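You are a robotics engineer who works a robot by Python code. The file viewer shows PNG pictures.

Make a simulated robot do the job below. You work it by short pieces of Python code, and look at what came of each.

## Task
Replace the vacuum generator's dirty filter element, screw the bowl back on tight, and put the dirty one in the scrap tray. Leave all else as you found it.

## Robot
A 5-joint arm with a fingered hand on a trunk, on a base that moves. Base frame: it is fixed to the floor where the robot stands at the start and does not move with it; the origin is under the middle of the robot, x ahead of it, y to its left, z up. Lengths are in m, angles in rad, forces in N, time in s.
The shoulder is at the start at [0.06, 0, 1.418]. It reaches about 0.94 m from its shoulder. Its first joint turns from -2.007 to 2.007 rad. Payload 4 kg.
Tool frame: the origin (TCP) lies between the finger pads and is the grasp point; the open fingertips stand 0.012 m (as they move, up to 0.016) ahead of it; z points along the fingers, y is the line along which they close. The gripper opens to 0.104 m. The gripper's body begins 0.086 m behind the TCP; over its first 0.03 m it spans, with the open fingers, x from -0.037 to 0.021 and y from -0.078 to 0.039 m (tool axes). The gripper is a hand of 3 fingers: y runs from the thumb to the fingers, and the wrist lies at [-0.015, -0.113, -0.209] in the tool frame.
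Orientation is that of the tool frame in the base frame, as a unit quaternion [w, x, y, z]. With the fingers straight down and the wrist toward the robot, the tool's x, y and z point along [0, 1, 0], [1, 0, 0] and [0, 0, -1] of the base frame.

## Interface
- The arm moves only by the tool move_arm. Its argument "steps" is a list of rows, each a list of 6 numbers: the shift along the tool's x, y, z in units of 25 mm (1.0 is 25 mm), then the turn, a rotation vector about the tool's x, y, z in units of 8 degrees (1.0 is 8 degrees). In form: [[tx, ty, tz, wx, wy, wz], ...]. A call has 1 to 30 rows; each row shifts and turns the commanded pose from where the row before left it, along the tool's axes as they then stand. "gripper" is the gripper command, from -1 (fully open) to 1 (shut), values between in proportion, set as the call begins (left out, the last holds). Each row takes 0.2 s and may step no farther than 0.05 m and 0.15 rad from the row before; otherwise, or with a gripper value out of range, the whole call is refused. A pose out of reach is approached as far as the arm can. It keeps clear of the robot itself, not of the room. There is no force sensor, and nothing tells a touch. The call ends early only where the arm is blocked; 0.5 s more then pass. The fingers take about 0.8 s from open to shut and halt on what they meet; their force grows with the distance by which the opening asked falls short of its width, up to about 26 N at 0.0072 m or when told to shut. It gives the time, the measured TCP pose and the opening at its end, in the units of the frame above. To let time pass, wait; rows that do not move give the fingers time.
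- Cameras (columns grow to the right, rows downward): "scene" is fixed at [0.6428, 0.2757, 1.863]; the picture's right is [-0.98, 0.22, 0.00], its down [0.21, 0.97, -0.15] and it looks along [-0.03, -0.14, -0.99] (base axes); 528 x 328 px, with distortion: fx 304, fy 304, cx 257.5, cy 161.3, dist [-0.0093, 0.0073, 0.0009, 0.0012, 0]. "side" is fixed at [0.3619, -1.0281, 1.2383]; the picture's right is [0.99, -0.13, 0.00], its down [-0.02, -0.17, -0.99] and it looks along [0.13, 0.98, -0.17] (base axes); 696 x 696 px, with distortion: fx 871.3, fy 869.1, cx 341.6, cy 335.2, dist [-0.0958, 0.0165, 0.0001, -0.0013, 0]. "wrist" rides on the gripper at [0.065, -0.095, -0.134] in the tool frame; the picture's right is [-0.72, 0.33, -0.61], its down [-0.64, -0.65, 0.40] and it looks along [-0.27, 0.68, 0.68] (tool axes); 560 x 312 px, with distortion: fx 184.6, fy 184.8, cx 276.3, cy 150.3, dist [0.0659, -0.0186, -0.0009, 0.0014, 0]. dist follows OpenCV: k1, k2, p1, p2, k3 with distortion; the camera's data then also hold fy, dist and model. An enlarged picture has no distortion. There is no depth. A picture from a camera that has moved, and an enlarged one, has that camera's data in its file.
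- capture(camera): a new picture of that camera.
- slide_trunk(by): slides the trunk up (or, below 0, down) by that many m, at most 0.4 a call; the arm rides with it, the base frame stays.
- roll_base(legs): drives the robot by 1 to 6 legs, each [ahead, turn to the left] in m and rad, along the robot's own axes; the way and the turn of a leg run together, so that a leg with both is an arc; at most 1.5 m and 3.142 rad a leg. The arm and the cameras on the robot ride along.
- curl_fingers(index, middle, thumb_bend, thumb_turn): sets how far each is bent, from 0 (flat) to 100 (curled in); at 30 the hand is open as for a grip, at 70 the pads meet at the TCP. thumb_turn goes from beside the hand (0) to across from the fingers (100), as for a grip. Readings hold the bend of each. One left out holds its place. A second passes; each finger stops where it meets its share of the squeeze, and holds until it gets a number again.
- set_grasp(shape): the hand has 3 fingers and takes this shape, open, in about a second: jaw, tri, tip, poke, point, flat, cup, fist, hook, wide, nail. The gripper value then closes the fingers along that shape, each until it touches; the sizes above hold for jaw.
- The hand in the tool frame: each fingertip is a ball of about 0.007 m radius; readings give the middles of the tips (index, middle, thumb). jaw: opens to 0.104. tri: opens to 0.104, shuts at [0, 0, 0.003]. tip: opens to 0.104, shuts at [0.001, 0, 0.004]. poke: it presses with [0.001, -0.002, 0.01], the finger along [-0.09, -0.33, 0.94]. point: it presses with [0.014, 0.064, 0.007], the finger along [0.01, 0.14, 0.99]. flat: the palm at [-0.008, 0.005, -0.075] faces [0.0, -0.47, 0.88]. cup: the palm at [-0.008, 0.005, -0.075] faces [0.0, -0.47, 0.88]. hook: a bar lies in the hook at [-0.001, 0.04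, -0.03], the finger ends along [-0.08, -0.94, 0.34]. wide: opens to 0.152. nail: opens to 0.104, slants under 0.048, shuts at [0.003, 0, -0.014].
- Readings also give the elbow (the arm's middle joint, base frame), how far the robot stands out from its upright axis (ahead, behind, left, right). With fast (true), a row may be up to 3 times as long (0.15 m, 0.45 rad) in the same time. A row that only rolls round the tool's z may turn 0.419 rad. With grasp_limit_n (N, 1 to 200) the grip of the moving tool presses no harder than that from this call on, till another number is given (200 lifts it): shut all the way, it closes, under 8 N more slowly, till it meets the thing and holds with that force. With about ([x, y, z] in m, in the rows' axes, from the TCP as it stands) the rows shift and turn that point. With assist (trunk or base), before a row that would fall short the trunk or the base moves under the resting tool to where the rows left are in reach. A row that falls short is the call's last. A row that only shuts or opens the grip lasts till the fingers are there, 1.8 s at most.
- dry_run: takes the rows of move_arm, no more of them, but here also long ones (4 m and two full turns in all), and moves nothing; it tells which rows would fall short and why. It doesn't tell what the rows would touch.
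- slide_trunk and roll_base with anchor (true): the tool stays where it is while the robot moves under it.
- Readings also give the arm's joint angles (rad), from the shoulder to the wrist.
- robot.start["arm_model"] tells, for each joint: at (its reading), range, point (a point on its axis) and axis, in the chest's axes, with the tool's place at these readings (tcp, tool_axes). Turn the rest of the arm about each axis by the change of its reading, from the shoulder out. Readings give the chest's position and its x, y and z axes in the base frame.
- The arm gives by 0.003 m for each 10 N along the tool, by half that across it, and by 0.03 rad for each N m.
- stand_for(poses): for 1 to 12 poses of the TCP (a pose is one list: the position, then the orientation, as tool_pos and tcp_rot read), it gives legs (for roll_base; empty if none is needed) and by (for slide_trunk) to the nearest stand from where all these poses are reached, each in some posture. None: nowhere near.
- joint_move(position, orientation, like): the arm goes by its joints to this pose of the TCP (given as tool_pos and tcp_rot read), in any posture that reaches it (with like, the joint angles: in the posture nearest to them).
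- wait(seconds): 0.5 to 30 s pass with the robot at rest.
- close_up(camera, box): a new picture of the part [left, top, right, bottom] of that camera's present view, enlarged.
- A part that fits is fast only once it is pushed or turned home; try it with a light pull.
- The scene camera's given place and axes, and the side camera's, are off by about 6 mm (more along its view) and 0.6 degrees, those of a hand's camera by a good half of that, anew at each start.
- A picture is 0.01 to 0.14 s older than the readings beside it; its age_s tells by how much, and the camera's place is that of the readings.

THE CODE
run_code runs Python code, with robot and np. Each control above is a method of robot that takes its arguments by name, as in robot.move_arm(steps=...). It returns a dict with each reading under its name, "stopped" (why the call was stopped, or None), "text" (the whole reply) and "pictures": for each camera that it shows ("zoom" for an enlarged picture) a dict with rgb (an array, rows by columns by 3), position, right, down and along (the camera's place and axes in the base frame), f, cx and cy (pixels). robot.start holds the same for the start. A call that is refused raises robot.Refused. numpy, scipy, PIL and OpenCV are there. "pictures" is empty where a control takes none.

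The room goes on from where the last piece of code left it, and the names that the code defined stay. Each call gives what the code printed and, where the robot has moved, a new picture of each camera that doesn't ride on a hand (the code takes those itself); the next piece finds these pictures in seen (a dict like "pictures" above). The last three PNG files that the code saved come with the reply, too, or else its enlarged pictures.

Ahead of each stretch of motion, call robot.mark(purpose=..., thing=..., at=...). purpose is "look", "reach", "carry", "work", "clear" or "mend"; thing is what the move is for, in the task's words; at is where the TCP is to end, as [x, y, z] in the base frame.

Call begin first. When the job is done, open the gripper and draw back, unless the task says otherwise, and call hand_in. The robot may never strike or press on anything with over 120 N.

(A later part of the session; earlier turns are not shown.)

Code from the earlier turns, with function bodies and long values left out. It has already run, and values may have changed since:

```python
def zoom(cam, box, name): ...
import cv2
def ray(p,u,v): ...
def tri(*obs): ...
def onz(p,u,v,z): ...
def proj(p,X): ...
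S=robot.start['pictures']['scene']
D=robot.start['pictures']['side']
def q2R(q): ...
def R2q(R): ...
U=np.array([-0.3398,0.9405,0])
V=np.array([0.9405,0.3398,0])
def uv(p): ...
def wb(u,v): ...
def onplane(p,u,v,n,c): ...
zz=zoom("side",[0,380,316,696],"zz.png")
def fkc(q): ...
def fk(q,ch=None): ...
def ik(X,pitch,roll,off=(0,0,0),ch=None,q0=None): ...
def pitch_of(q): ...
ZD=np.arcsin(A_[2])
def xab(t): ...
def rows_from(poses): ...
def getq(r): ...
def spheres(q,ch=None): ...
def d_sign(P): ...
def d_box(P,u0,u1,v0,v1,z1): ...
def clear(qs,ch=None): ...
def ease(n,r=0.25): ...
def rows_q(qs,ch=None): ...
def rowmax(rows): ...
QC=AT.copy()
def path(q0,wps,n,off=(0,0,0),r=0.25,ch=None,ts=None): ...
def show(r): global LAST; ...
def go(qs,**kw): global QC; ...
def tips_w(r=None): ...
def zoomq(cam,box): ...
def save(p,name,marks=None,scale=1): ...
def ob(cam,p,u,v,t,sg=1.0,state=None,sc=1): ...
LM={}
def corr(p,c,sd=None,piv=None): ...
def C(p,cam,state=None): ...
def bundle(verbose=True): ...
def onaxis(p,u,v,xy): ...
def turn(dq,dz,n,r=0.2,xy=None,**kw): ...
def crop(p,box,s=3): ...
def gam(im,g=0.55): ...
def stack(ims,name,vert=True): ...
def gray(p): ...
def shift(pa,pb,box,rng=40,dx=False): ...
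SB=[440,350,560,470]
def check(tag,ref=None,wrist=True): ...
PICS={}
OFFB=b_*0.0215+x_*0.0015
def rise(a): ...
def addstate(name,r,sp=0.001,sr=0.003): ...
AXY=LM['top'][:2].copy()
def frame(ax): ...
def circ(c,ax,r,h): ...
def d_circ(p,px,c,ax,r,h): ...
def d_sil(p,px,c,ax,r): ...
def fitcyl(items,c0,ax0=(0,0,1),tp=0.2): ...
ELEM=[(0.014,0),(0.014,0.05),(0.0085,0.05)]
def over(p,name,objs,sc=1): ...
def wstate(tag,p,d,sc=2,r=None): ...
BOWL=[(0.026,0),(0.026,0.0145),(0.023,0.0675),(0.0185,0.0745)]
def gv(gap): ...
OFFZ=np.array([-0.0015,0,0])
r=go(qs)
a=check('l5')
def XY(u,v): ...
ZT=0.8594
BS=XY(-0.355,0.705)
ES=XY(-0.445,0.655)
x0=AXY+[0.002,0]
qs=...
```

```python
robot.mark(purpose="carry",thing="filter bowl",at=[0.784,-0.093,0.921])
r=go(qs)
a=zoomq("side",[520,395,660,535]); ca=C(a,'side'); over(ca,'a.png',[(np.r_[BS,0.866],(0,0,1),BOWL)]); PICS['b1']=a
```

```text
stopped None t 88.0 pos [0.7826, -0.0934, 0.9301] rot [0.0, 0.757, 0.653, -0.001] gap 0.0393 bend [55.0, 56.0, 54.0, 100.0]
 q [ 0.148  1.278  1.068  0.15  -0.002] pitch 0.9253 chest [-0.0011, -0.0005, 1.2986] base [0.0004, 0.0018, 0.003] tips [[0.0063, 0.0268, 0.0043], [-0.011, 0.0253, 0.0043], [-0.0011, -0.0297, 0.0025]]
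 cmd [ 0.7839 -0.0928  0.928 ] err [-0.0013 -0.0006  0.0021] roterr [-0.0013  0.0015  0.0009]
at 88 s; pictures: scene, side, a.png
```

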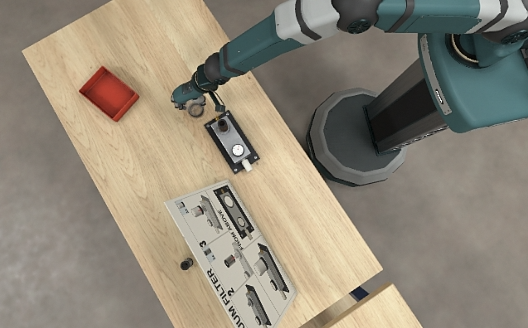

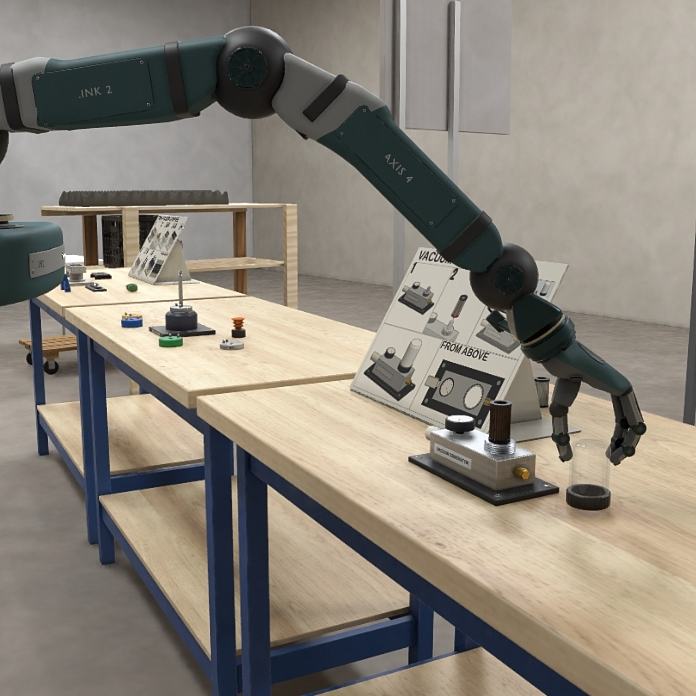

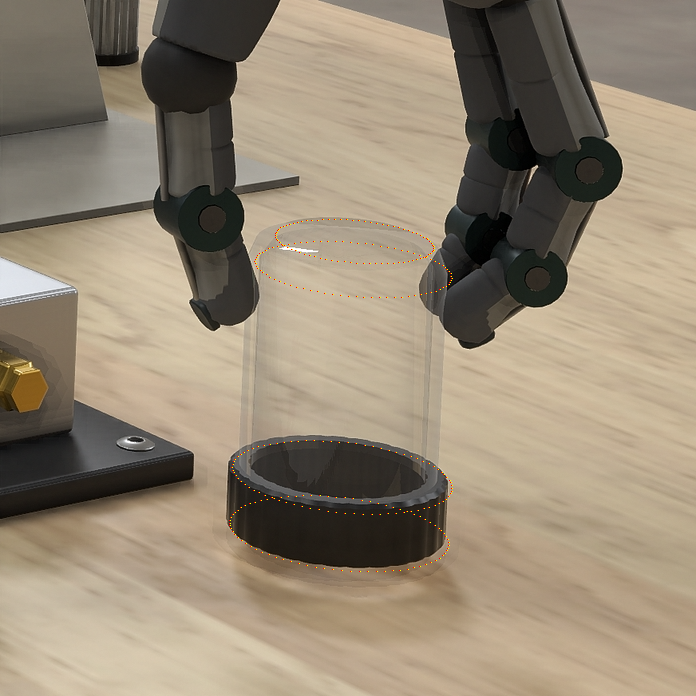

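```python
qs=path(QC,[(np.r_[BS,0.9198],ZD,0)],3,off=OFFZ); r=go(qs)
a=zoomq("side",[520,395,660,535]); print(shift(PICS['b1'],a,(300,490,400,575),45)); PICS['b2']=a
robot.mark(purpose="clear",thing="filter bowl",at=[0.784,-0.093,0.96])
r=go([QC]*3,gripper=gv(0.068))
a=zoomq("side",[520,395,660,535]); print(shift(PICS['b2'],a,(300,520,400,605),15)); PICS['b3']=a
over(C(a,'side'),'a.png',[(np.r_[BS,ZT],(0,0,1),BOWL)])
e1=zoomq("side",SB); ce=C(e1,'side'); over(ce,'a0.png',[(np.r_[AXY,0.9202],(0,0,1),ELEM)])
e2=zoomq("scene",[180,95,268,150]); cs=C(e2,'scene'); over(cs,'s.png',[(np.r_[AXY,0.9202],(0,0,1),ELEM),(np.r_[BS,ZT],(0,0,1),BOWL)],2)
```

```text
stopped None t 89.0 pos [0.7828, -0.0928, 0.9227] rot [0.0, 0.757, 0.653, -0.001] gap 0.0392 bend [55.0, 56.0, 54.0, 100.0]
 q [ 0.148  1.295  1.056  0.147 -0.002] pitch 0.9273 chest [-0.0015, -0.0005, 1.2986] base [0.0004, 0.0018, 0.003] tips [[0.0063, 0.0268, 0.0043], [-0.011, 0.0253, 0.0043], [-0.0011, -0.0297, 0.0025]]
 cmd [ 0.7839 -0.0928  0.9198] err [-0.0011  0.      0.0029] roterr [-0.0013  0.0015  0.0009]
[ 0.89 25.3 ]
stopped None t 90.3 pos [0.7821, -0.0919, 0.9219] rot [-0.001, 0.757, 0.653, -0.002] gap 0.0694 bend [44.0, 43.0, 43.0, 99.0]
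 q [ 0.148  1.299  1.054  0.145 -0.002] pitch 0.9273 chest [-0.0012, -0.0004, 1.2986] base [0.0004, 0.0018, 0.003] tips [[0.0054, 0.0406, 0.0039], [-0.0115, 0.0417, 0.0035], [0.0, -0.042, 0.0032]]
 cmd [ 0.7839 -0.0928  0.9198] err [-0.0018  0.0009  0.0021] roterr [-0.0011  0.0043  0.0009]
[ 1. -0.]
at 90 s; pictures: scene, side, a.png, a0.png, s.png
```

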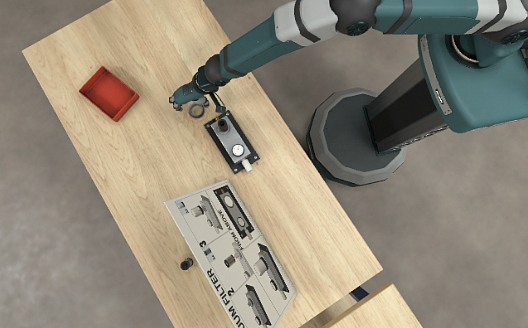

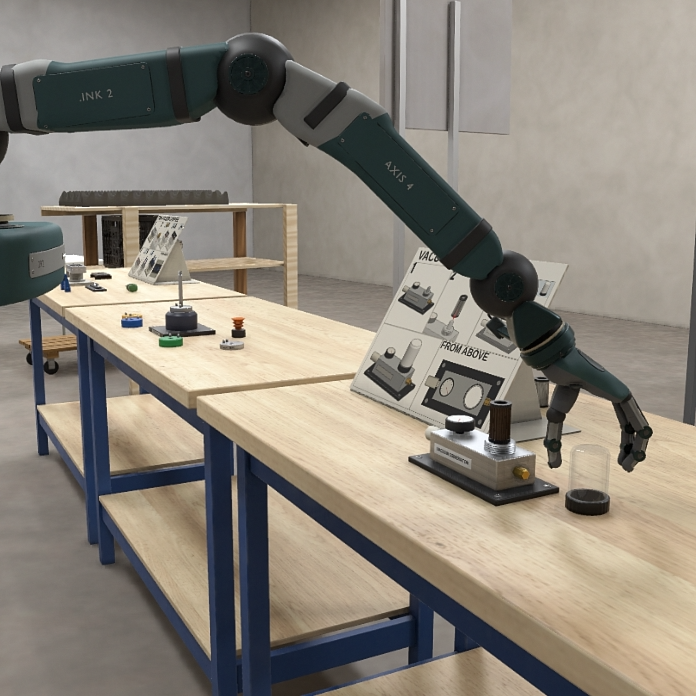

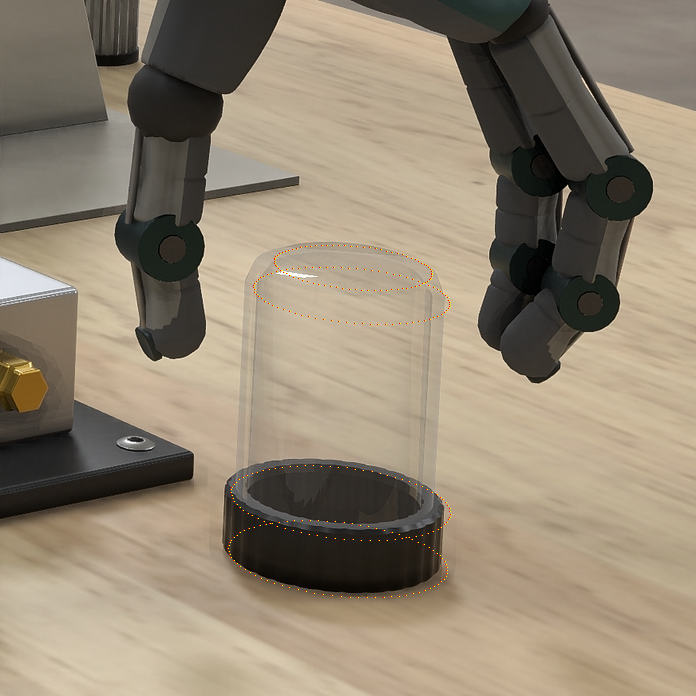

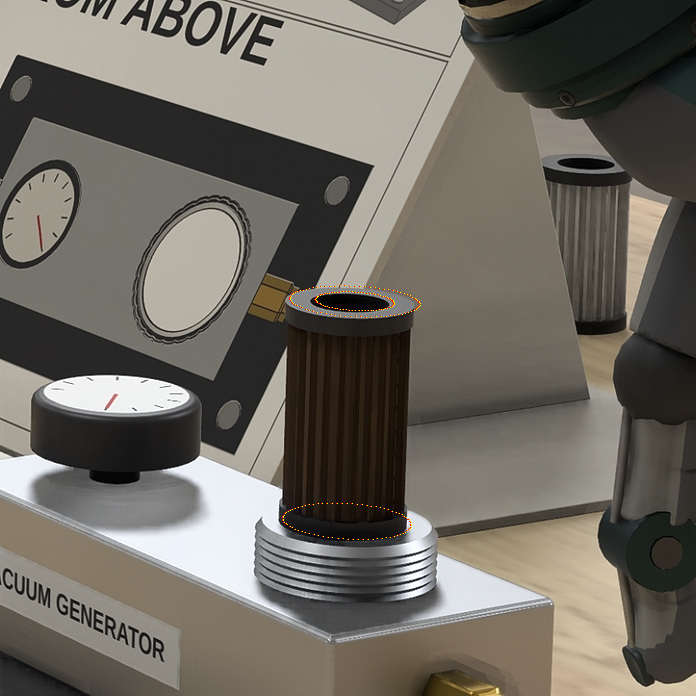

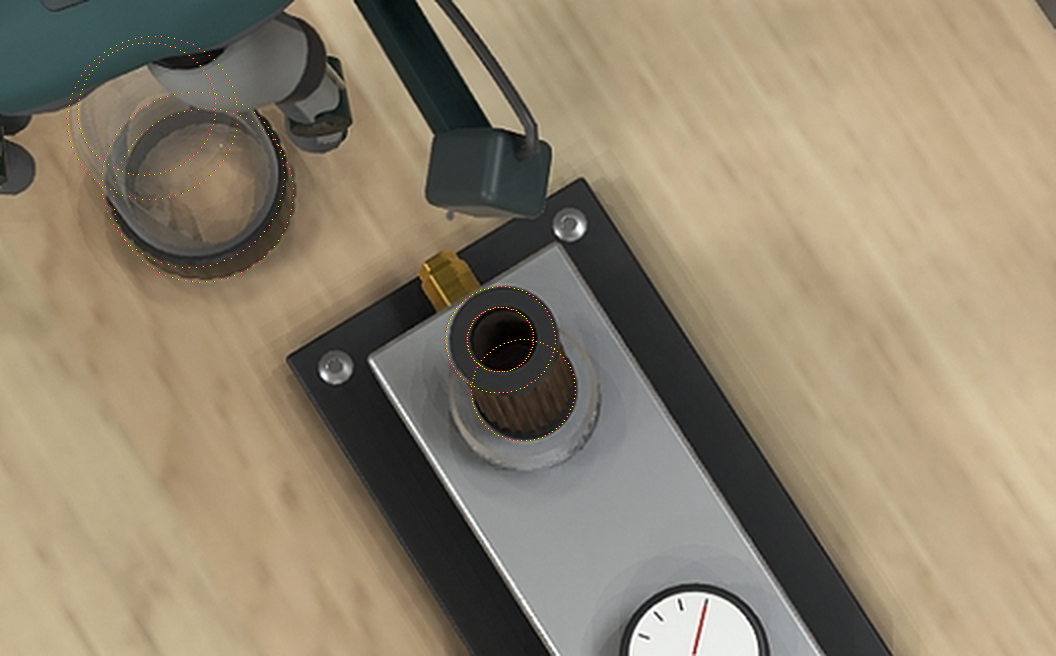

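```python
EX=AXY+[0.001,0]
robot.mark(purpose="reach",thing="dirty filter element",at=[0.701,0.002,0.959])
qs=path(QC,[(np.r_[BS,0.955],ZD,0),(np.r_[BS*0.7+EX*0.3,0.995],ZD,0),(np.r_[BS*0.2+EX*0.8,1.005],ZD,0),(np.r_[EX,0.987],ZD,0),(np.r_[EX,0.957],ZD,0)],18,off=OFFZ)
for q in qs[::2]:
    p,R,_=fk(q); X=p+R@OFFZ; print(round(X[2]-0.012,4), np.linalg.norm(X[:2]-AXY).round(4), np.linalg.norm(X[:2]-BS).round(4))
r=go(qs,gripper=gv(0.058))
a=check('e1')
```

```text
0.9078 0.1254 0.0
0.9176 0.1254 0.0
0.9381 0.1254 0.0
0.9654 0.1138 0.0116
0.9834 0.0867 0.0387
0.9902 0.0565 0.0689
0.993 0.0254 0.1
0.9747 0.001 0.1247
0.9554 0.001 0.1247
0.945 0.001 0.1247
stopped None t 94.3 pos [0.7008, 0.0024, 0.958] rot [0.001, 0.714, 0.7, 0.001] gap 0.0574 bend [48.0, 47.0, 48.0, 100.0]
 q [ 0.019  1.009  1.576 -0.093  0.002] pitch 0.9213 chest [-0.0012, -0.0004, 1.2986] base [0.0004, 0.0018, 0.003] tips [[0.0069, 0.0351, 0.0046], [-0.0104, 0.0364, 0.0044], [0.0, -0.036, 0.0025]]
 cmd [0.7023 0.0017 0.957 ] err [-0.0015  0.0007  0.001 ] roterr [-0.     -0.0028  0.001 ]
xab [[0.0069, 0.0248, 0.0253], [-0.0104, 0.0254, 0.0264], [0.0, -0.0197, -0.0303]]
tip z [0.9535 0.9537 0.9554] rad [0.0357 0.0368 0.0366]
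colTR [ 0.42 -5.4 ]; colTL [ 0.4 31.5]; colTM [ 0.77 25.  ]; colBotR [  0.14 -39.4 ]; colBotL [ 0.35 28.5 ]; bowltopL [0.41 0.4 ]; bowltopR [0.23 9.3 ];
at 94 s; pictures: scene, side, a.png, w.png
```

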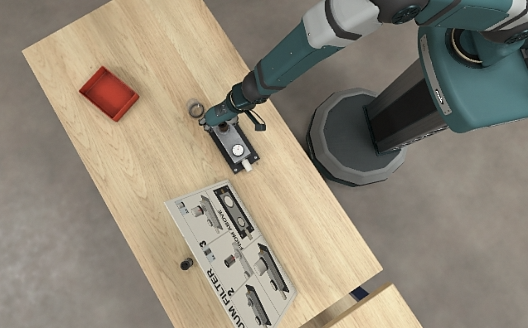

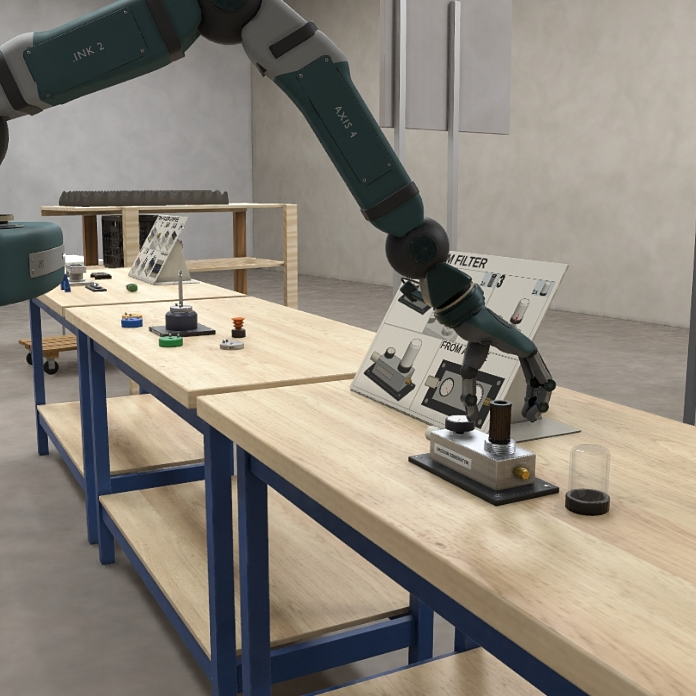

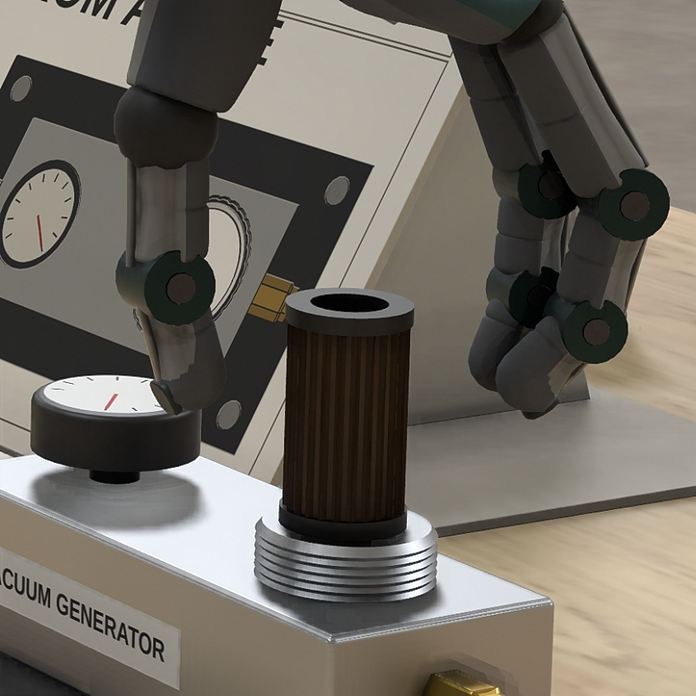

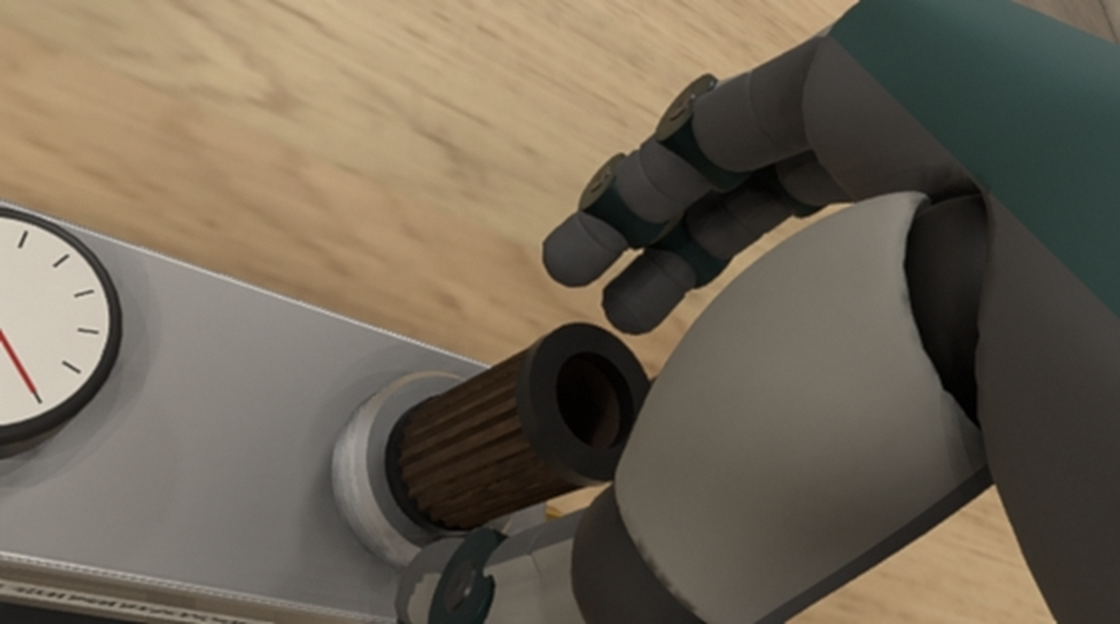

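```python
r=go([QC]*4,gripper=1.0,grasp_limit_n=10)
a=check('e2'); save(a,'a0.png')
robot.mark(purpose="carry",thing="dirty filter element",at=[0.767,-0.195,0.897])
qs=path(QC,[(np.r_[EX+[0.0015,0],0.972],ZD,0)],4,off=OFFZ)
r=go(qs); a=check('e3')
```

```text
stopped None t 96.6 pos [0.7005, 0.0022, 0.9583] rot [0.001, 0.714, 0.7, 0.001] gap 0.0184 bend [64.0, 63.0, 62.0, 100.0]
 q [ 0.021  1.009  1.576 -0.093  0.002] pitch 0.9213 chest [-0.0013, -0.0002, 1.2986] base [0.0004, 0.0018, 0.003] tips [[0.006, 0.0143, 0.0038], [-0.0111, 0.0163, 0.0035], [0.0012, -0.0198, 0.0033]]
 cmd [0.7023 0.0017 0.957 ] err [-0.0018  0.0005  0.0013] roterr [-0.     -0.0028  0.001 ]
xab [[0.006, 0.0116, 0.0091], [-0.0111, 0.0126, 0.0109], [0.0012, -0.0093, -0.0178]]
tip z [0.9545 0.9548 0.9549] rad [0.0156 0.018  0.0209]
colTR [  0.42 -28.5 ]; colTL [  0.37 -35.5 ]; colTM [ 0.77 25.  ]; colBotR [  0.15 -39.4 ]; colBotL [ 0.35 28.5 ]; bowltopL [0.4 0.3]; bowltopR [ 0.34 -3.8 ]; 
stopped None t 97.8 pos [0.7019, 0.0024, 0.9728] rot [0.001, 0.714, 0.7, 0.001] gap 0.0184 bend [64.0, 63.0, 62.0, 100.0]
 q [ 0.021  0.977  1.585 -0.068  0.002] pitch 0.9233 chest [-0.0013, -0.0004, 1.2986] base [0.0004, 0.0018, 0.003] tips [[0.0064, 0.0135, 0.0037], [-0.0111, 0.0163, 0.0035], [-0.0006, -0.0195, 0.0028]]
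 cmd [0.7038 0.0017 0.972 ] err [-0.0019  0.0007  0.0008] roterr [-0.     -0.0028  0.0009]
xab [[0.0064, 0.0111, 0.0086], [-0.0111, 0.0126, 0.0109], [-0.0006, -0.0095, -0.0173]]
tip z [0.9691 0.9693 0.9699] rad [0.0165 0.0191 0.019 ]
colTR [ 0.42 -5.4 ]; colTL [  0.39 -35.3 ]; colTM [ 0.78 25.  ]; colBotR [  0.15 -39.4 ]; colBotL [ 0.34 28.5 ]; bowltopL [ 0.3 16.7]; bowltopR [ 0.26 -3.5 ];
at 98 s; pictures: scene, side, a0.png, a.png, w.png
```

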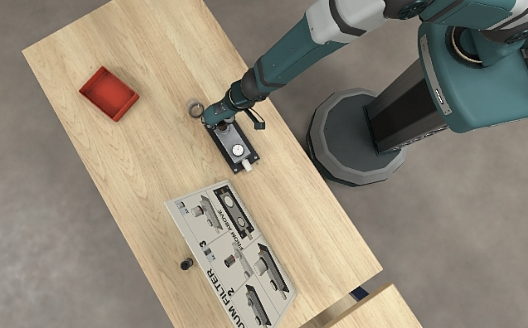

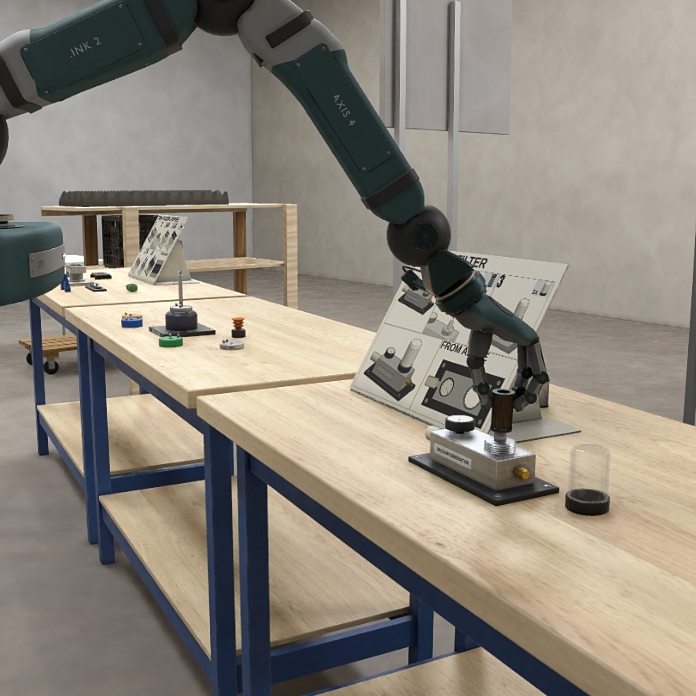

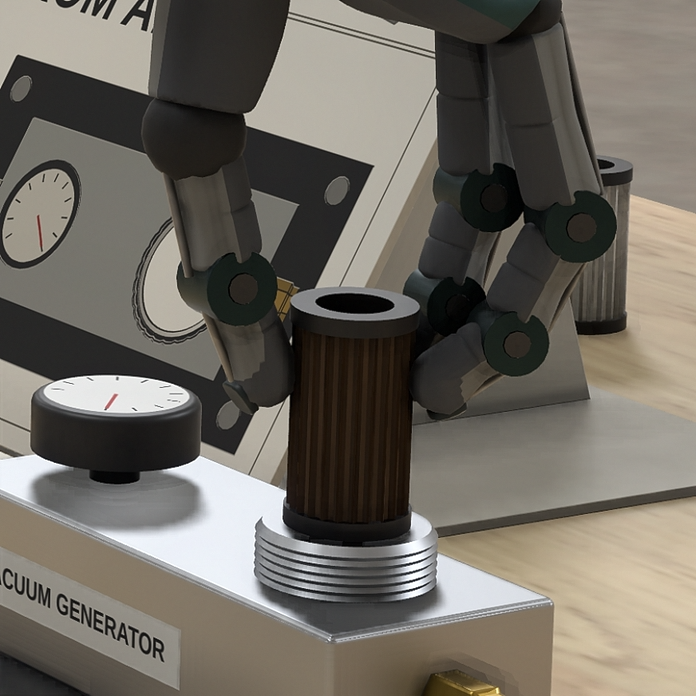

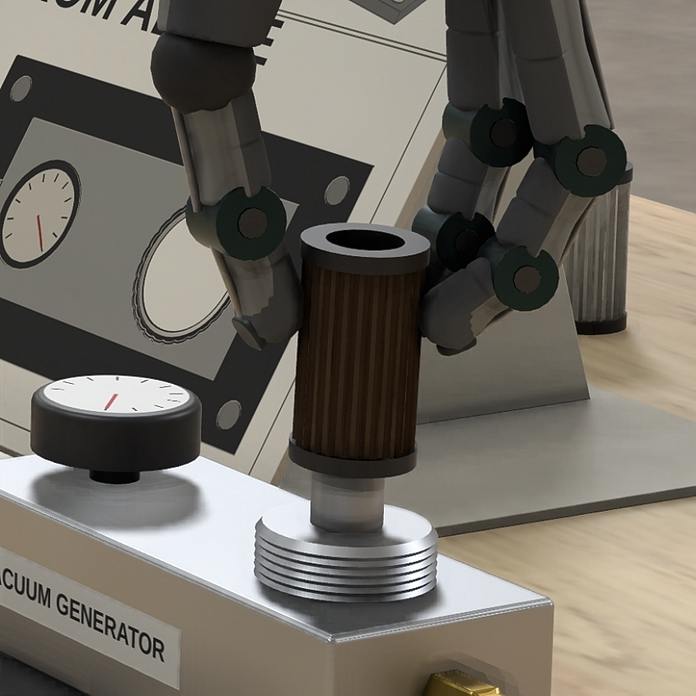

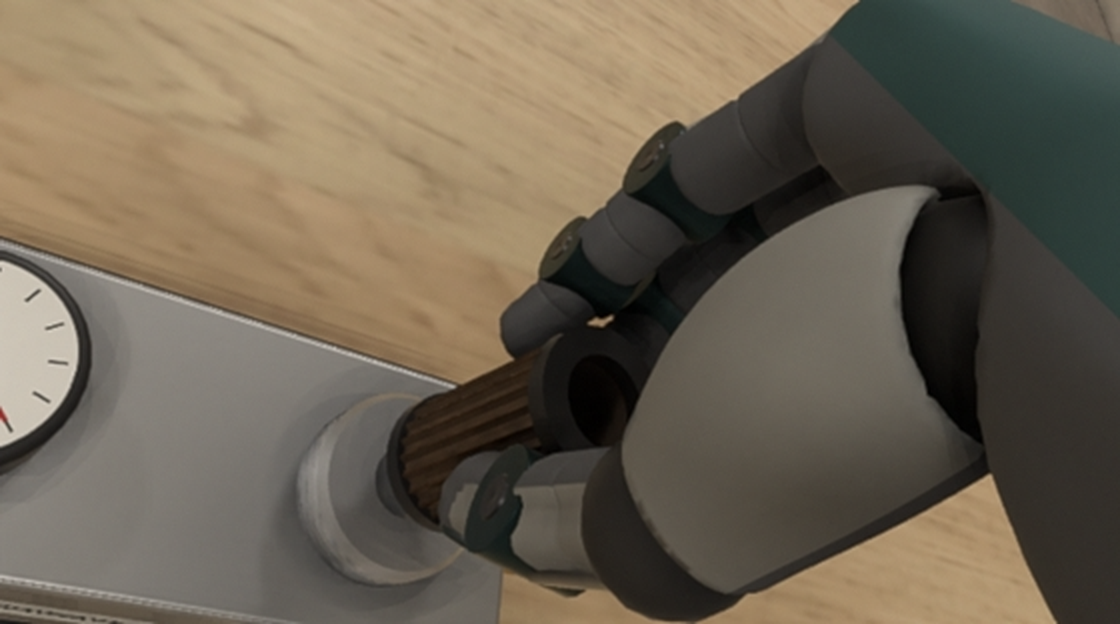

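```python
x0=EX+[0.0002,0]
qs=path(QC,[(np.r_[x0,0.99],ZD,0),(np.r_[x0,1.008],ZD,0),(np.r_[x0*0.85+ES*0.15,1.022],ZD,0),(np.r_[x0*0.35+ES*0.65,1.005],ZD,0),(np.r_[ES,0.945],ZD,0),(np.r_[ES,0.915],ZD,0),(np.r_[ES,0.8957],ZD,0)],28,off=OFFZ,ts=[0,0.12,0.22,0.33,0.55,0.78,0.89,1])
print(rowmax(rows_q(qs)),clear(qs))
for q in qs[::2]:
    p,R,_=fk(q); X=p+R@OFFZ; print(round(X[2]-0.037,4), np.linalg.norm(X[:2]-AXY).round(4), np.linalg.norm(X[:2]-BS).round(4))
r=go(qs)
a=zoomq("side",[570,430,696,556]); PICS['d1']=a; over(C(a,'side'),'a0.png',[(np.r_[ES,ZT],(0,0,1),ELEM)])
sp=zoomq("side",SB); save(sp,'a.png'); PICS['spigot']=sp
```

```text
(np.float64(0.0245), np.float64(0.0326)) {'sign': np.float64(0.166), 'bench': np.float64(0.032), 'gen': np.float64(0.04), 'bowl': np.float64(0.007), 'tray': np.float64(0.119)}
0.935 0.0025 0.1238
0.9382 0.0021 0.124
0.944 0.0016 0.1244
0.9547 0.0012 0.1246
0.971 0.0012 0.1246
0.9845 0.0254 0.102
0.9823 0.0648 0.0695
0.9738 0.1128 0.0475
0.9608 0.1521 0.0599
0.9358 0.1894 0.0877
0.908 0.207 0.103
0.8827 0.207 0.103
0.8687 0.207 0.103
0.8619 0.207 0.103
0.8587 0.207 0.103
stopped None t 103.7 pos [0.7663, -0.1968, 0.8973] rot [0.003, 0.801, 0.598, 0.0] gap 0.0184 bend [64.0, 63.0, 62.0, 100.0]
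 q [ 0.29   1.37   0.979  0.143 -0.002] pitch 0.9213 chest [-0.0012, -0.0005, 1.2986] base [0.0004, 0.0018, 0.003] tips [[0.0064, 0.0135, 0.0037], [-0.0111, 0.0163, 0.0035], [0.0016, -0.0198, 0.0024]]
 cmd [ 0.7677 -0.1945  0.8957] err [-0.0014 -0.0023  0.0016] roterr [-0.0048 -0.0036  0.0006]
at 104 s; pictures: scene, side, a0.png, a.png
```

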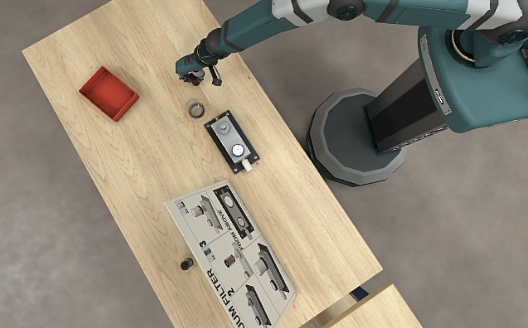

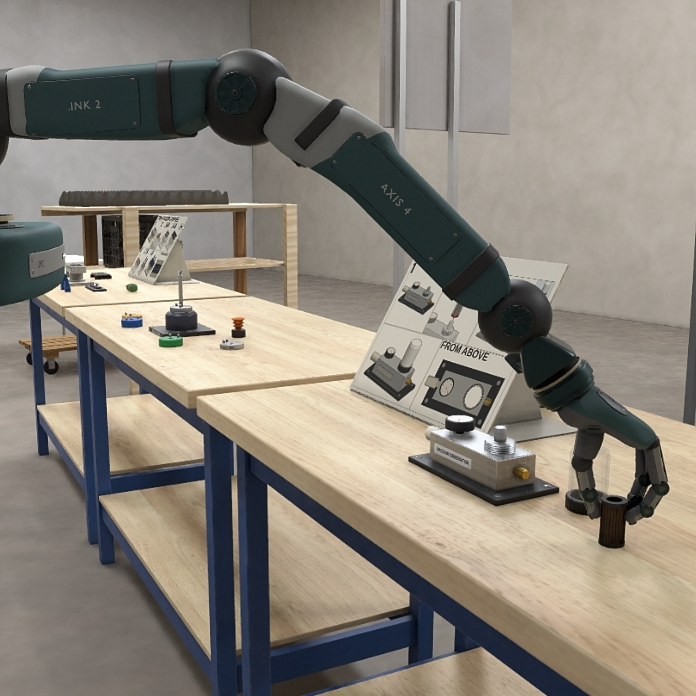

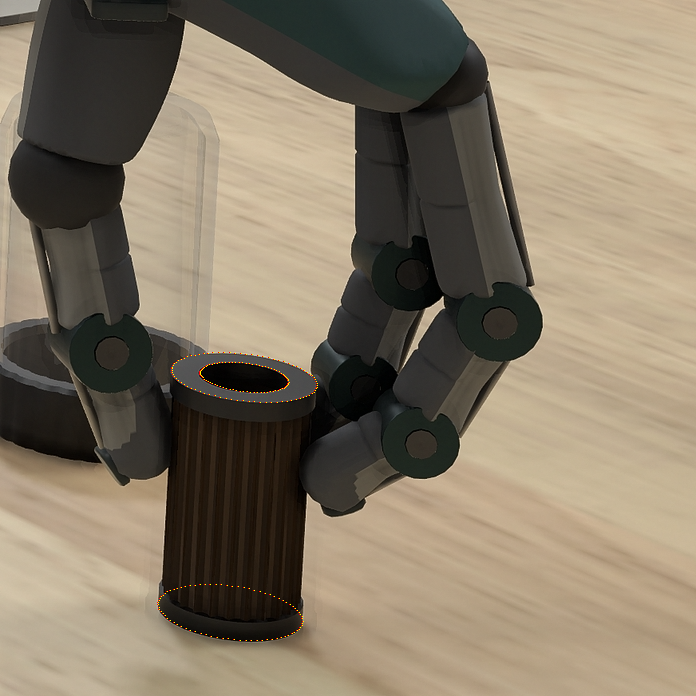

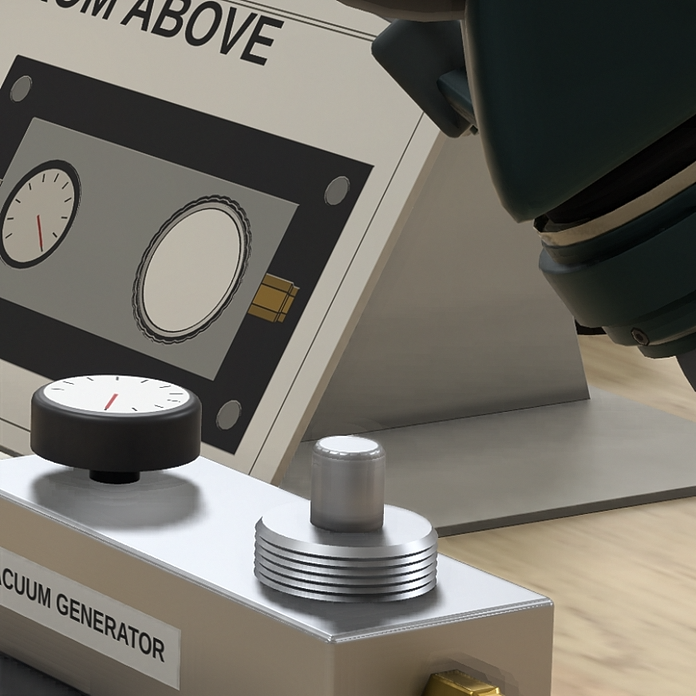

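```python
wf=robot.capture(camera="wrist")["pictures"]["wrist"]
def render(p,heading,pitch,f=450,W_=1100,H_=700):
    "re-project a picture to an upright virtual view"
    al=np.array([np.cos(heading)*np.cos(pitch),np.sin(heading)*np.cos(pitch),-np.sin(pitch)]); ri=np.array([np.sin(heading),-np.cos(heading),0]); dn=np.cross(al,ri)
    vp=dict(position=np.array(p['position']),right=ri,down=dn,along=al,f=f,cx=W_/2,cy=H_/2)
    ys,xs=np.mgrid[0:H_,0:W_]; d=((xs-W_/2)/f)[...,None]*ri+((ys-H_/2)/f)[...,None]*dn+al
    c=np.stack([d@p['right'],d@p['down'],d@p['along']],-1); x=c[...,0]/c[...,2]; y=c[...,1]/c[...,2]; r2=x*x+y*y
    if 'dist' in p:
        k1,k2,p1,p2,k3=p['dist']; k=1+k1*r2+k2*r2*r2; x,y=x*k+2*p1*x*y+p2*(r2+2*x*x),y*k+p1*(r2+2*y*y)+2*p2*x*y
    mx=(p['f']*x+p['cx']).astype(np.float32); my=(p.get('fy',p['f'])*y+p['cy']).astype(np.float32); bad=(c[...,2]<0.05)|(r2>3.6); mx[bad]=-9
    vp['rgb']=cv2.remap(p['rgb'],mx,my,cv2.INTER_CUBIC); return vp
v1=render(C(wf,'wrist'),-0.5,0.3,f=330); save(v1,'v1.png')
v2=render(C(PICS['l4f'],'wrist'),-0.2,0.3,f=330); save(v2,'v2.png')
save(wf,'wf.png',None,2)
```

```text
at 104 s; pictures: v1.png, v2.png, wf.png
```

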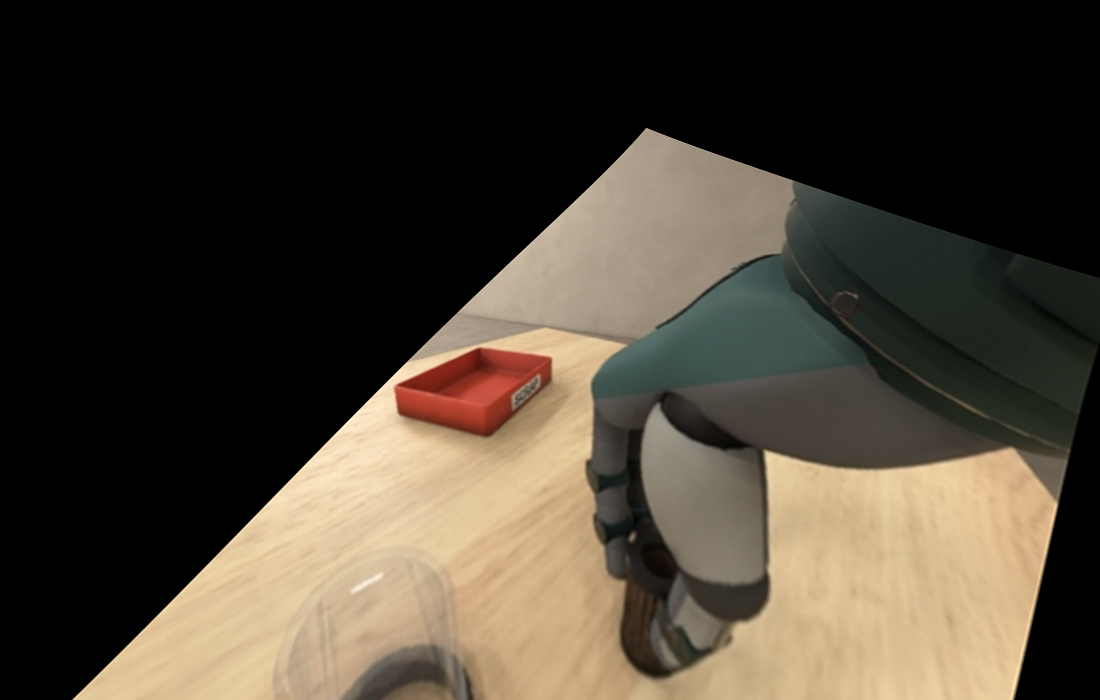

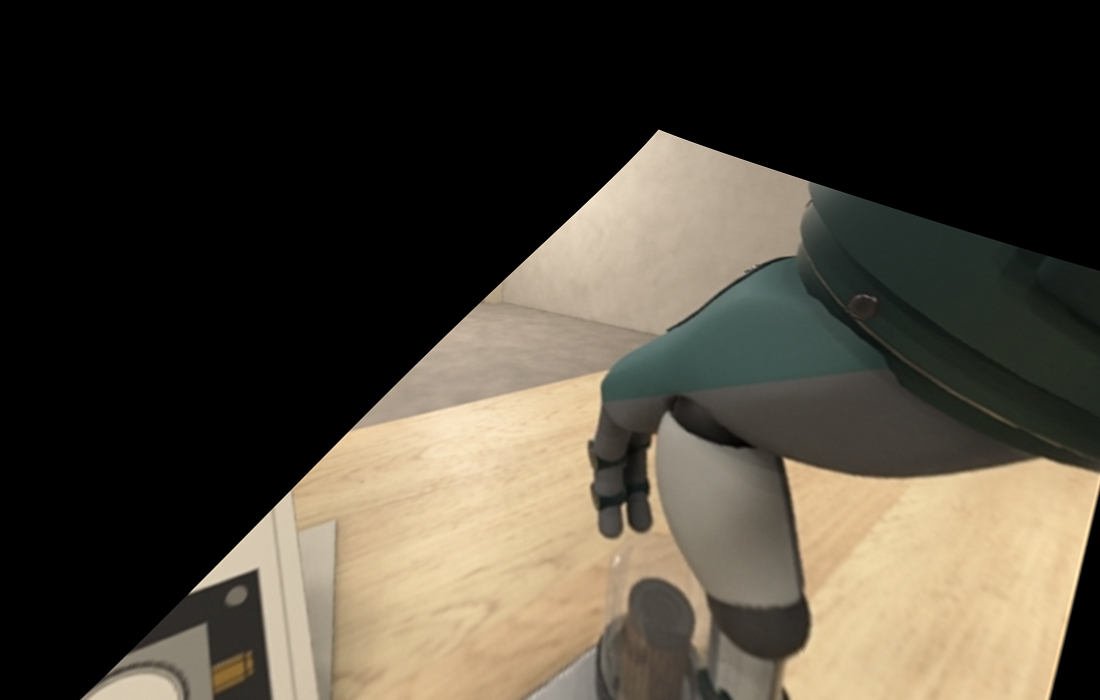

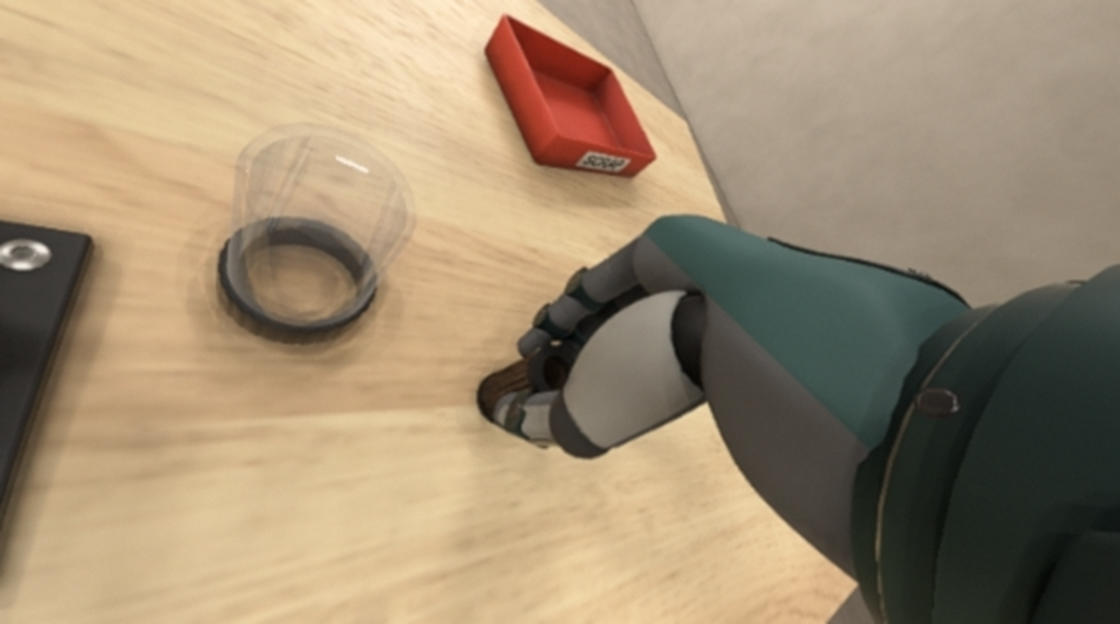

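```python
cS=C(S,'scene'); czz=C(zz,'side')
for n,c in dict(benchFR=(383,270),benchF2=(205,3),benchBL=(22,51),benchB2=(172,326),benchL2=(112,0)).items(): print(n,uv(onz(cS,*c,ZT)))
print('feet',uv(onz(czz,234,398,0)),uv(onz(czz,100,163,0)),uv(onz(czz,207,354,0)))
cD=C(D,'side'); print('top edge',uv(onz(cD,197,397,ZT)),uv(onz(cD,510,690,ZT)),uv(onz(cD,64,308,ZT)))
print('leg top',[ (uv(onplane(czz,*c,U,0.39)),onplane(czz,*c,U,0.39)[2].round(3)) for c in [(527,150),(533,400),(537,690)]])
for d,dz in [(0.655,0.06),(0.665,0.05),(0.672,0.04)]:
    X=np.array([0.06+d,0,1.298-dz-0.2355])
    try:
        qa=path(QC,[(X,np.pi/2,2.85)],3,off=OFFB,r=0); qb=path(qa[-1],[(X,np.pi/2,-2.85)],24,off=OFFB,r=0)
        print(d,dz,'min elbow',min(q[2] for q in qb),robot.dry_run(steps=rows_q(qa+qb[1:]))['text'][:400])
    except AssertionError as e: print(d,dz,e)
```

```text
benchFR [0.414  0.4723]
benchF2 [-0.6933  0.4695]
benchBL [-0.8878  1.1203]
benchB2 [0.1996 1.1244]
benchL2 [-0.8899  0.7516]
feet [1.667  0.5278] [3.0011 0.5249] [1.856  0.5246]
top edge [0.3958 0.4661] [-0.6184  0.3813] [1.7192 0.4585]
leg top [(array([0.39  , 0.5403]), np.float64(0.75)), (array([0.39  , 0.5421]), np.float64(0.516)), (array([0.39  , 0.5414]), np.float64(0.231))]
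0.655 0.06 min elbow 0.6783894016503661 every row is in reach
fingertips at the last pose, as now bent (base frame): [[0.724, -0.007, 0.992], [0.726, 0.01, 0.99], [0.751, -0.009, 1.013]]
0.665 0.05 min elbow 0.5452315973795222 every row is in reach
fingertips at the last pose, as now bent (base frame): [[0.734, -0.007, 1.002], [0.737, 0.01, 1.0], [0.761, -0.009, 1.023]]
0.672 0.04 min elbow 0.40554532885276173 every row is in reach
fingertips at the last pose, as now bent (base frame): [[0.741, -0.007, 1.012], [0.743, 0.01, 1.01], [0.768, -0.009, 1.033]]
at 104 s; pictures: scene, side
```

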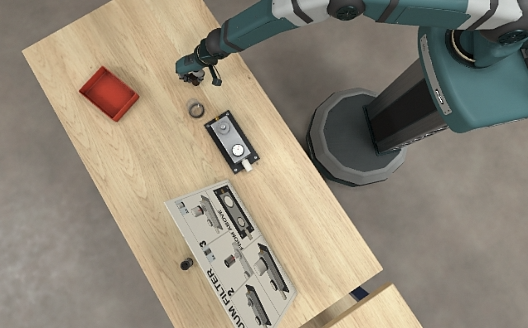

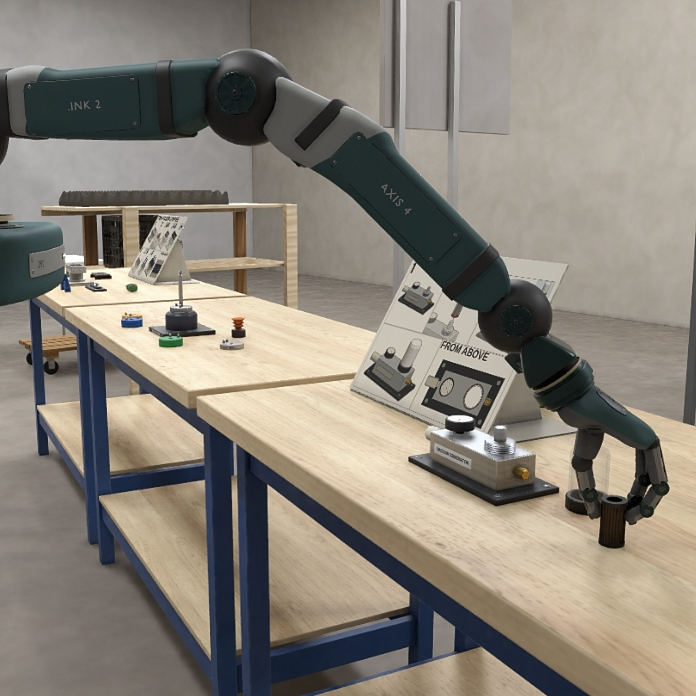

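```python
TR=np.array([0.06+0.37*np.cos(0.5),-0.37*np.sin(0.5),1.03])
robot.mark(purpose="clear",thing="dirty filter element",at=[float(x) for x in TR])
r=go([QC]*3,gripper=gv(0.056))
a=zoomq("side",[570,430,696,556]); PICS['d2']=a; print(shift(PICS['d1'],a,(180,600,290,650),15))
qs=path(QC,[(np.r_[ES,0.935],ZD,0),(np.r_[ES*0.85+TR[:2]*0.15,0.975],ZD,0),(TR,ZD,0)],18,off=OFFZ,ts=[0,0.2,0.4,1])
print(rowmax(rows_q(qs)),clear(qs),qs[-1])
r=go(qs)
a=zoomq("side",[550,430,676,556]); PICS['d3']=a; over(C(a,'side'),'a0.png',[(np.r_[ES,ZT],(0,0,1),ELEM),(np.r_[BS,ZT],(0,0,1),BOWL)])
s1=zoomq("scene",[165,62,253,125]); PICS['d3s']=s1; over(C(s1,'scene'),'s.png',[(np.r_[ES,ZT],(0,0,1),ELEM),(np.r_[BS,ZT],(0,0,1),BOWL)],2)
s2=zoomq("scene",[190,100,278,155]); PICS['spigs']=s2; over(C(s2,'scene'),'s2.png',[(np.r_[AXY,0.9195],(0,0,1),[(0.02,-0.001),(0.008,0),(0.0065,0.018)])],2)
```

```text
stopped None t 105.2 pos [0.7661, -0.1968, 0.8971] rot [0.002, 0.801, 0.598, -0.001] gap 0.0555 bend [48.0, 49.0, 49.0, 100.0]
 q [ 0.29   1.37   0.981  0.141 -0.002] pitch 0.9213 chest [-0.0012, -0.0005, 1.2986] base [0.0004, 0.0018, 0.003] tips [[0.0074, 0.0356, 0.0041], [-0.0108, 0.0348, 0.0041], [0.0002, -0.036, 0.003]]
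 cmd [ 0.7677 -0.1945  0.8957] err [-0.0016 -0.0023  0.0014] roterr [-0.0044 -0.0008  0.0006]
[0.99 1.  ]
(np.float64(0.0451), np.float64(0.0341)) {'sign': np.float64(0.275), 'bench': np.float64(0.032), 'gen': np.float64(0.093), 'bowl': np.float64(0.06), 'tray': np.float64(0.119)} [ 0.5366  0.4485  2.5847 -0.5374  0.    ]
stopped None t 109.1 pos [0.3945, -0.1759, 1.0328] rot [-0.001, 0.866, 0.5, -0.001] gap 0.0555 bend [48.0, 49.0, 49.0, 100.0]
 q [ 0.525  0.45   2.564 -0.518  0.   ] pitch 0.9253 chest [-0.0012, -0.0005, 1.2986] base [0.0004, 0.0018, 0.003] tips [[0.0074, 0.0356, 0.0041], [-0.0108, 0.0348, 0.0041], [0.0002, -0.036, 0.003]]
 cmd [ 0.3855 -0.1761  1.03  ] err [0.009  0.0002 0.0028] roterr [0.0007 0.0027 0.0131]
at 109 s; pictures: scene, side, a0.png, s.png, s2.png
```

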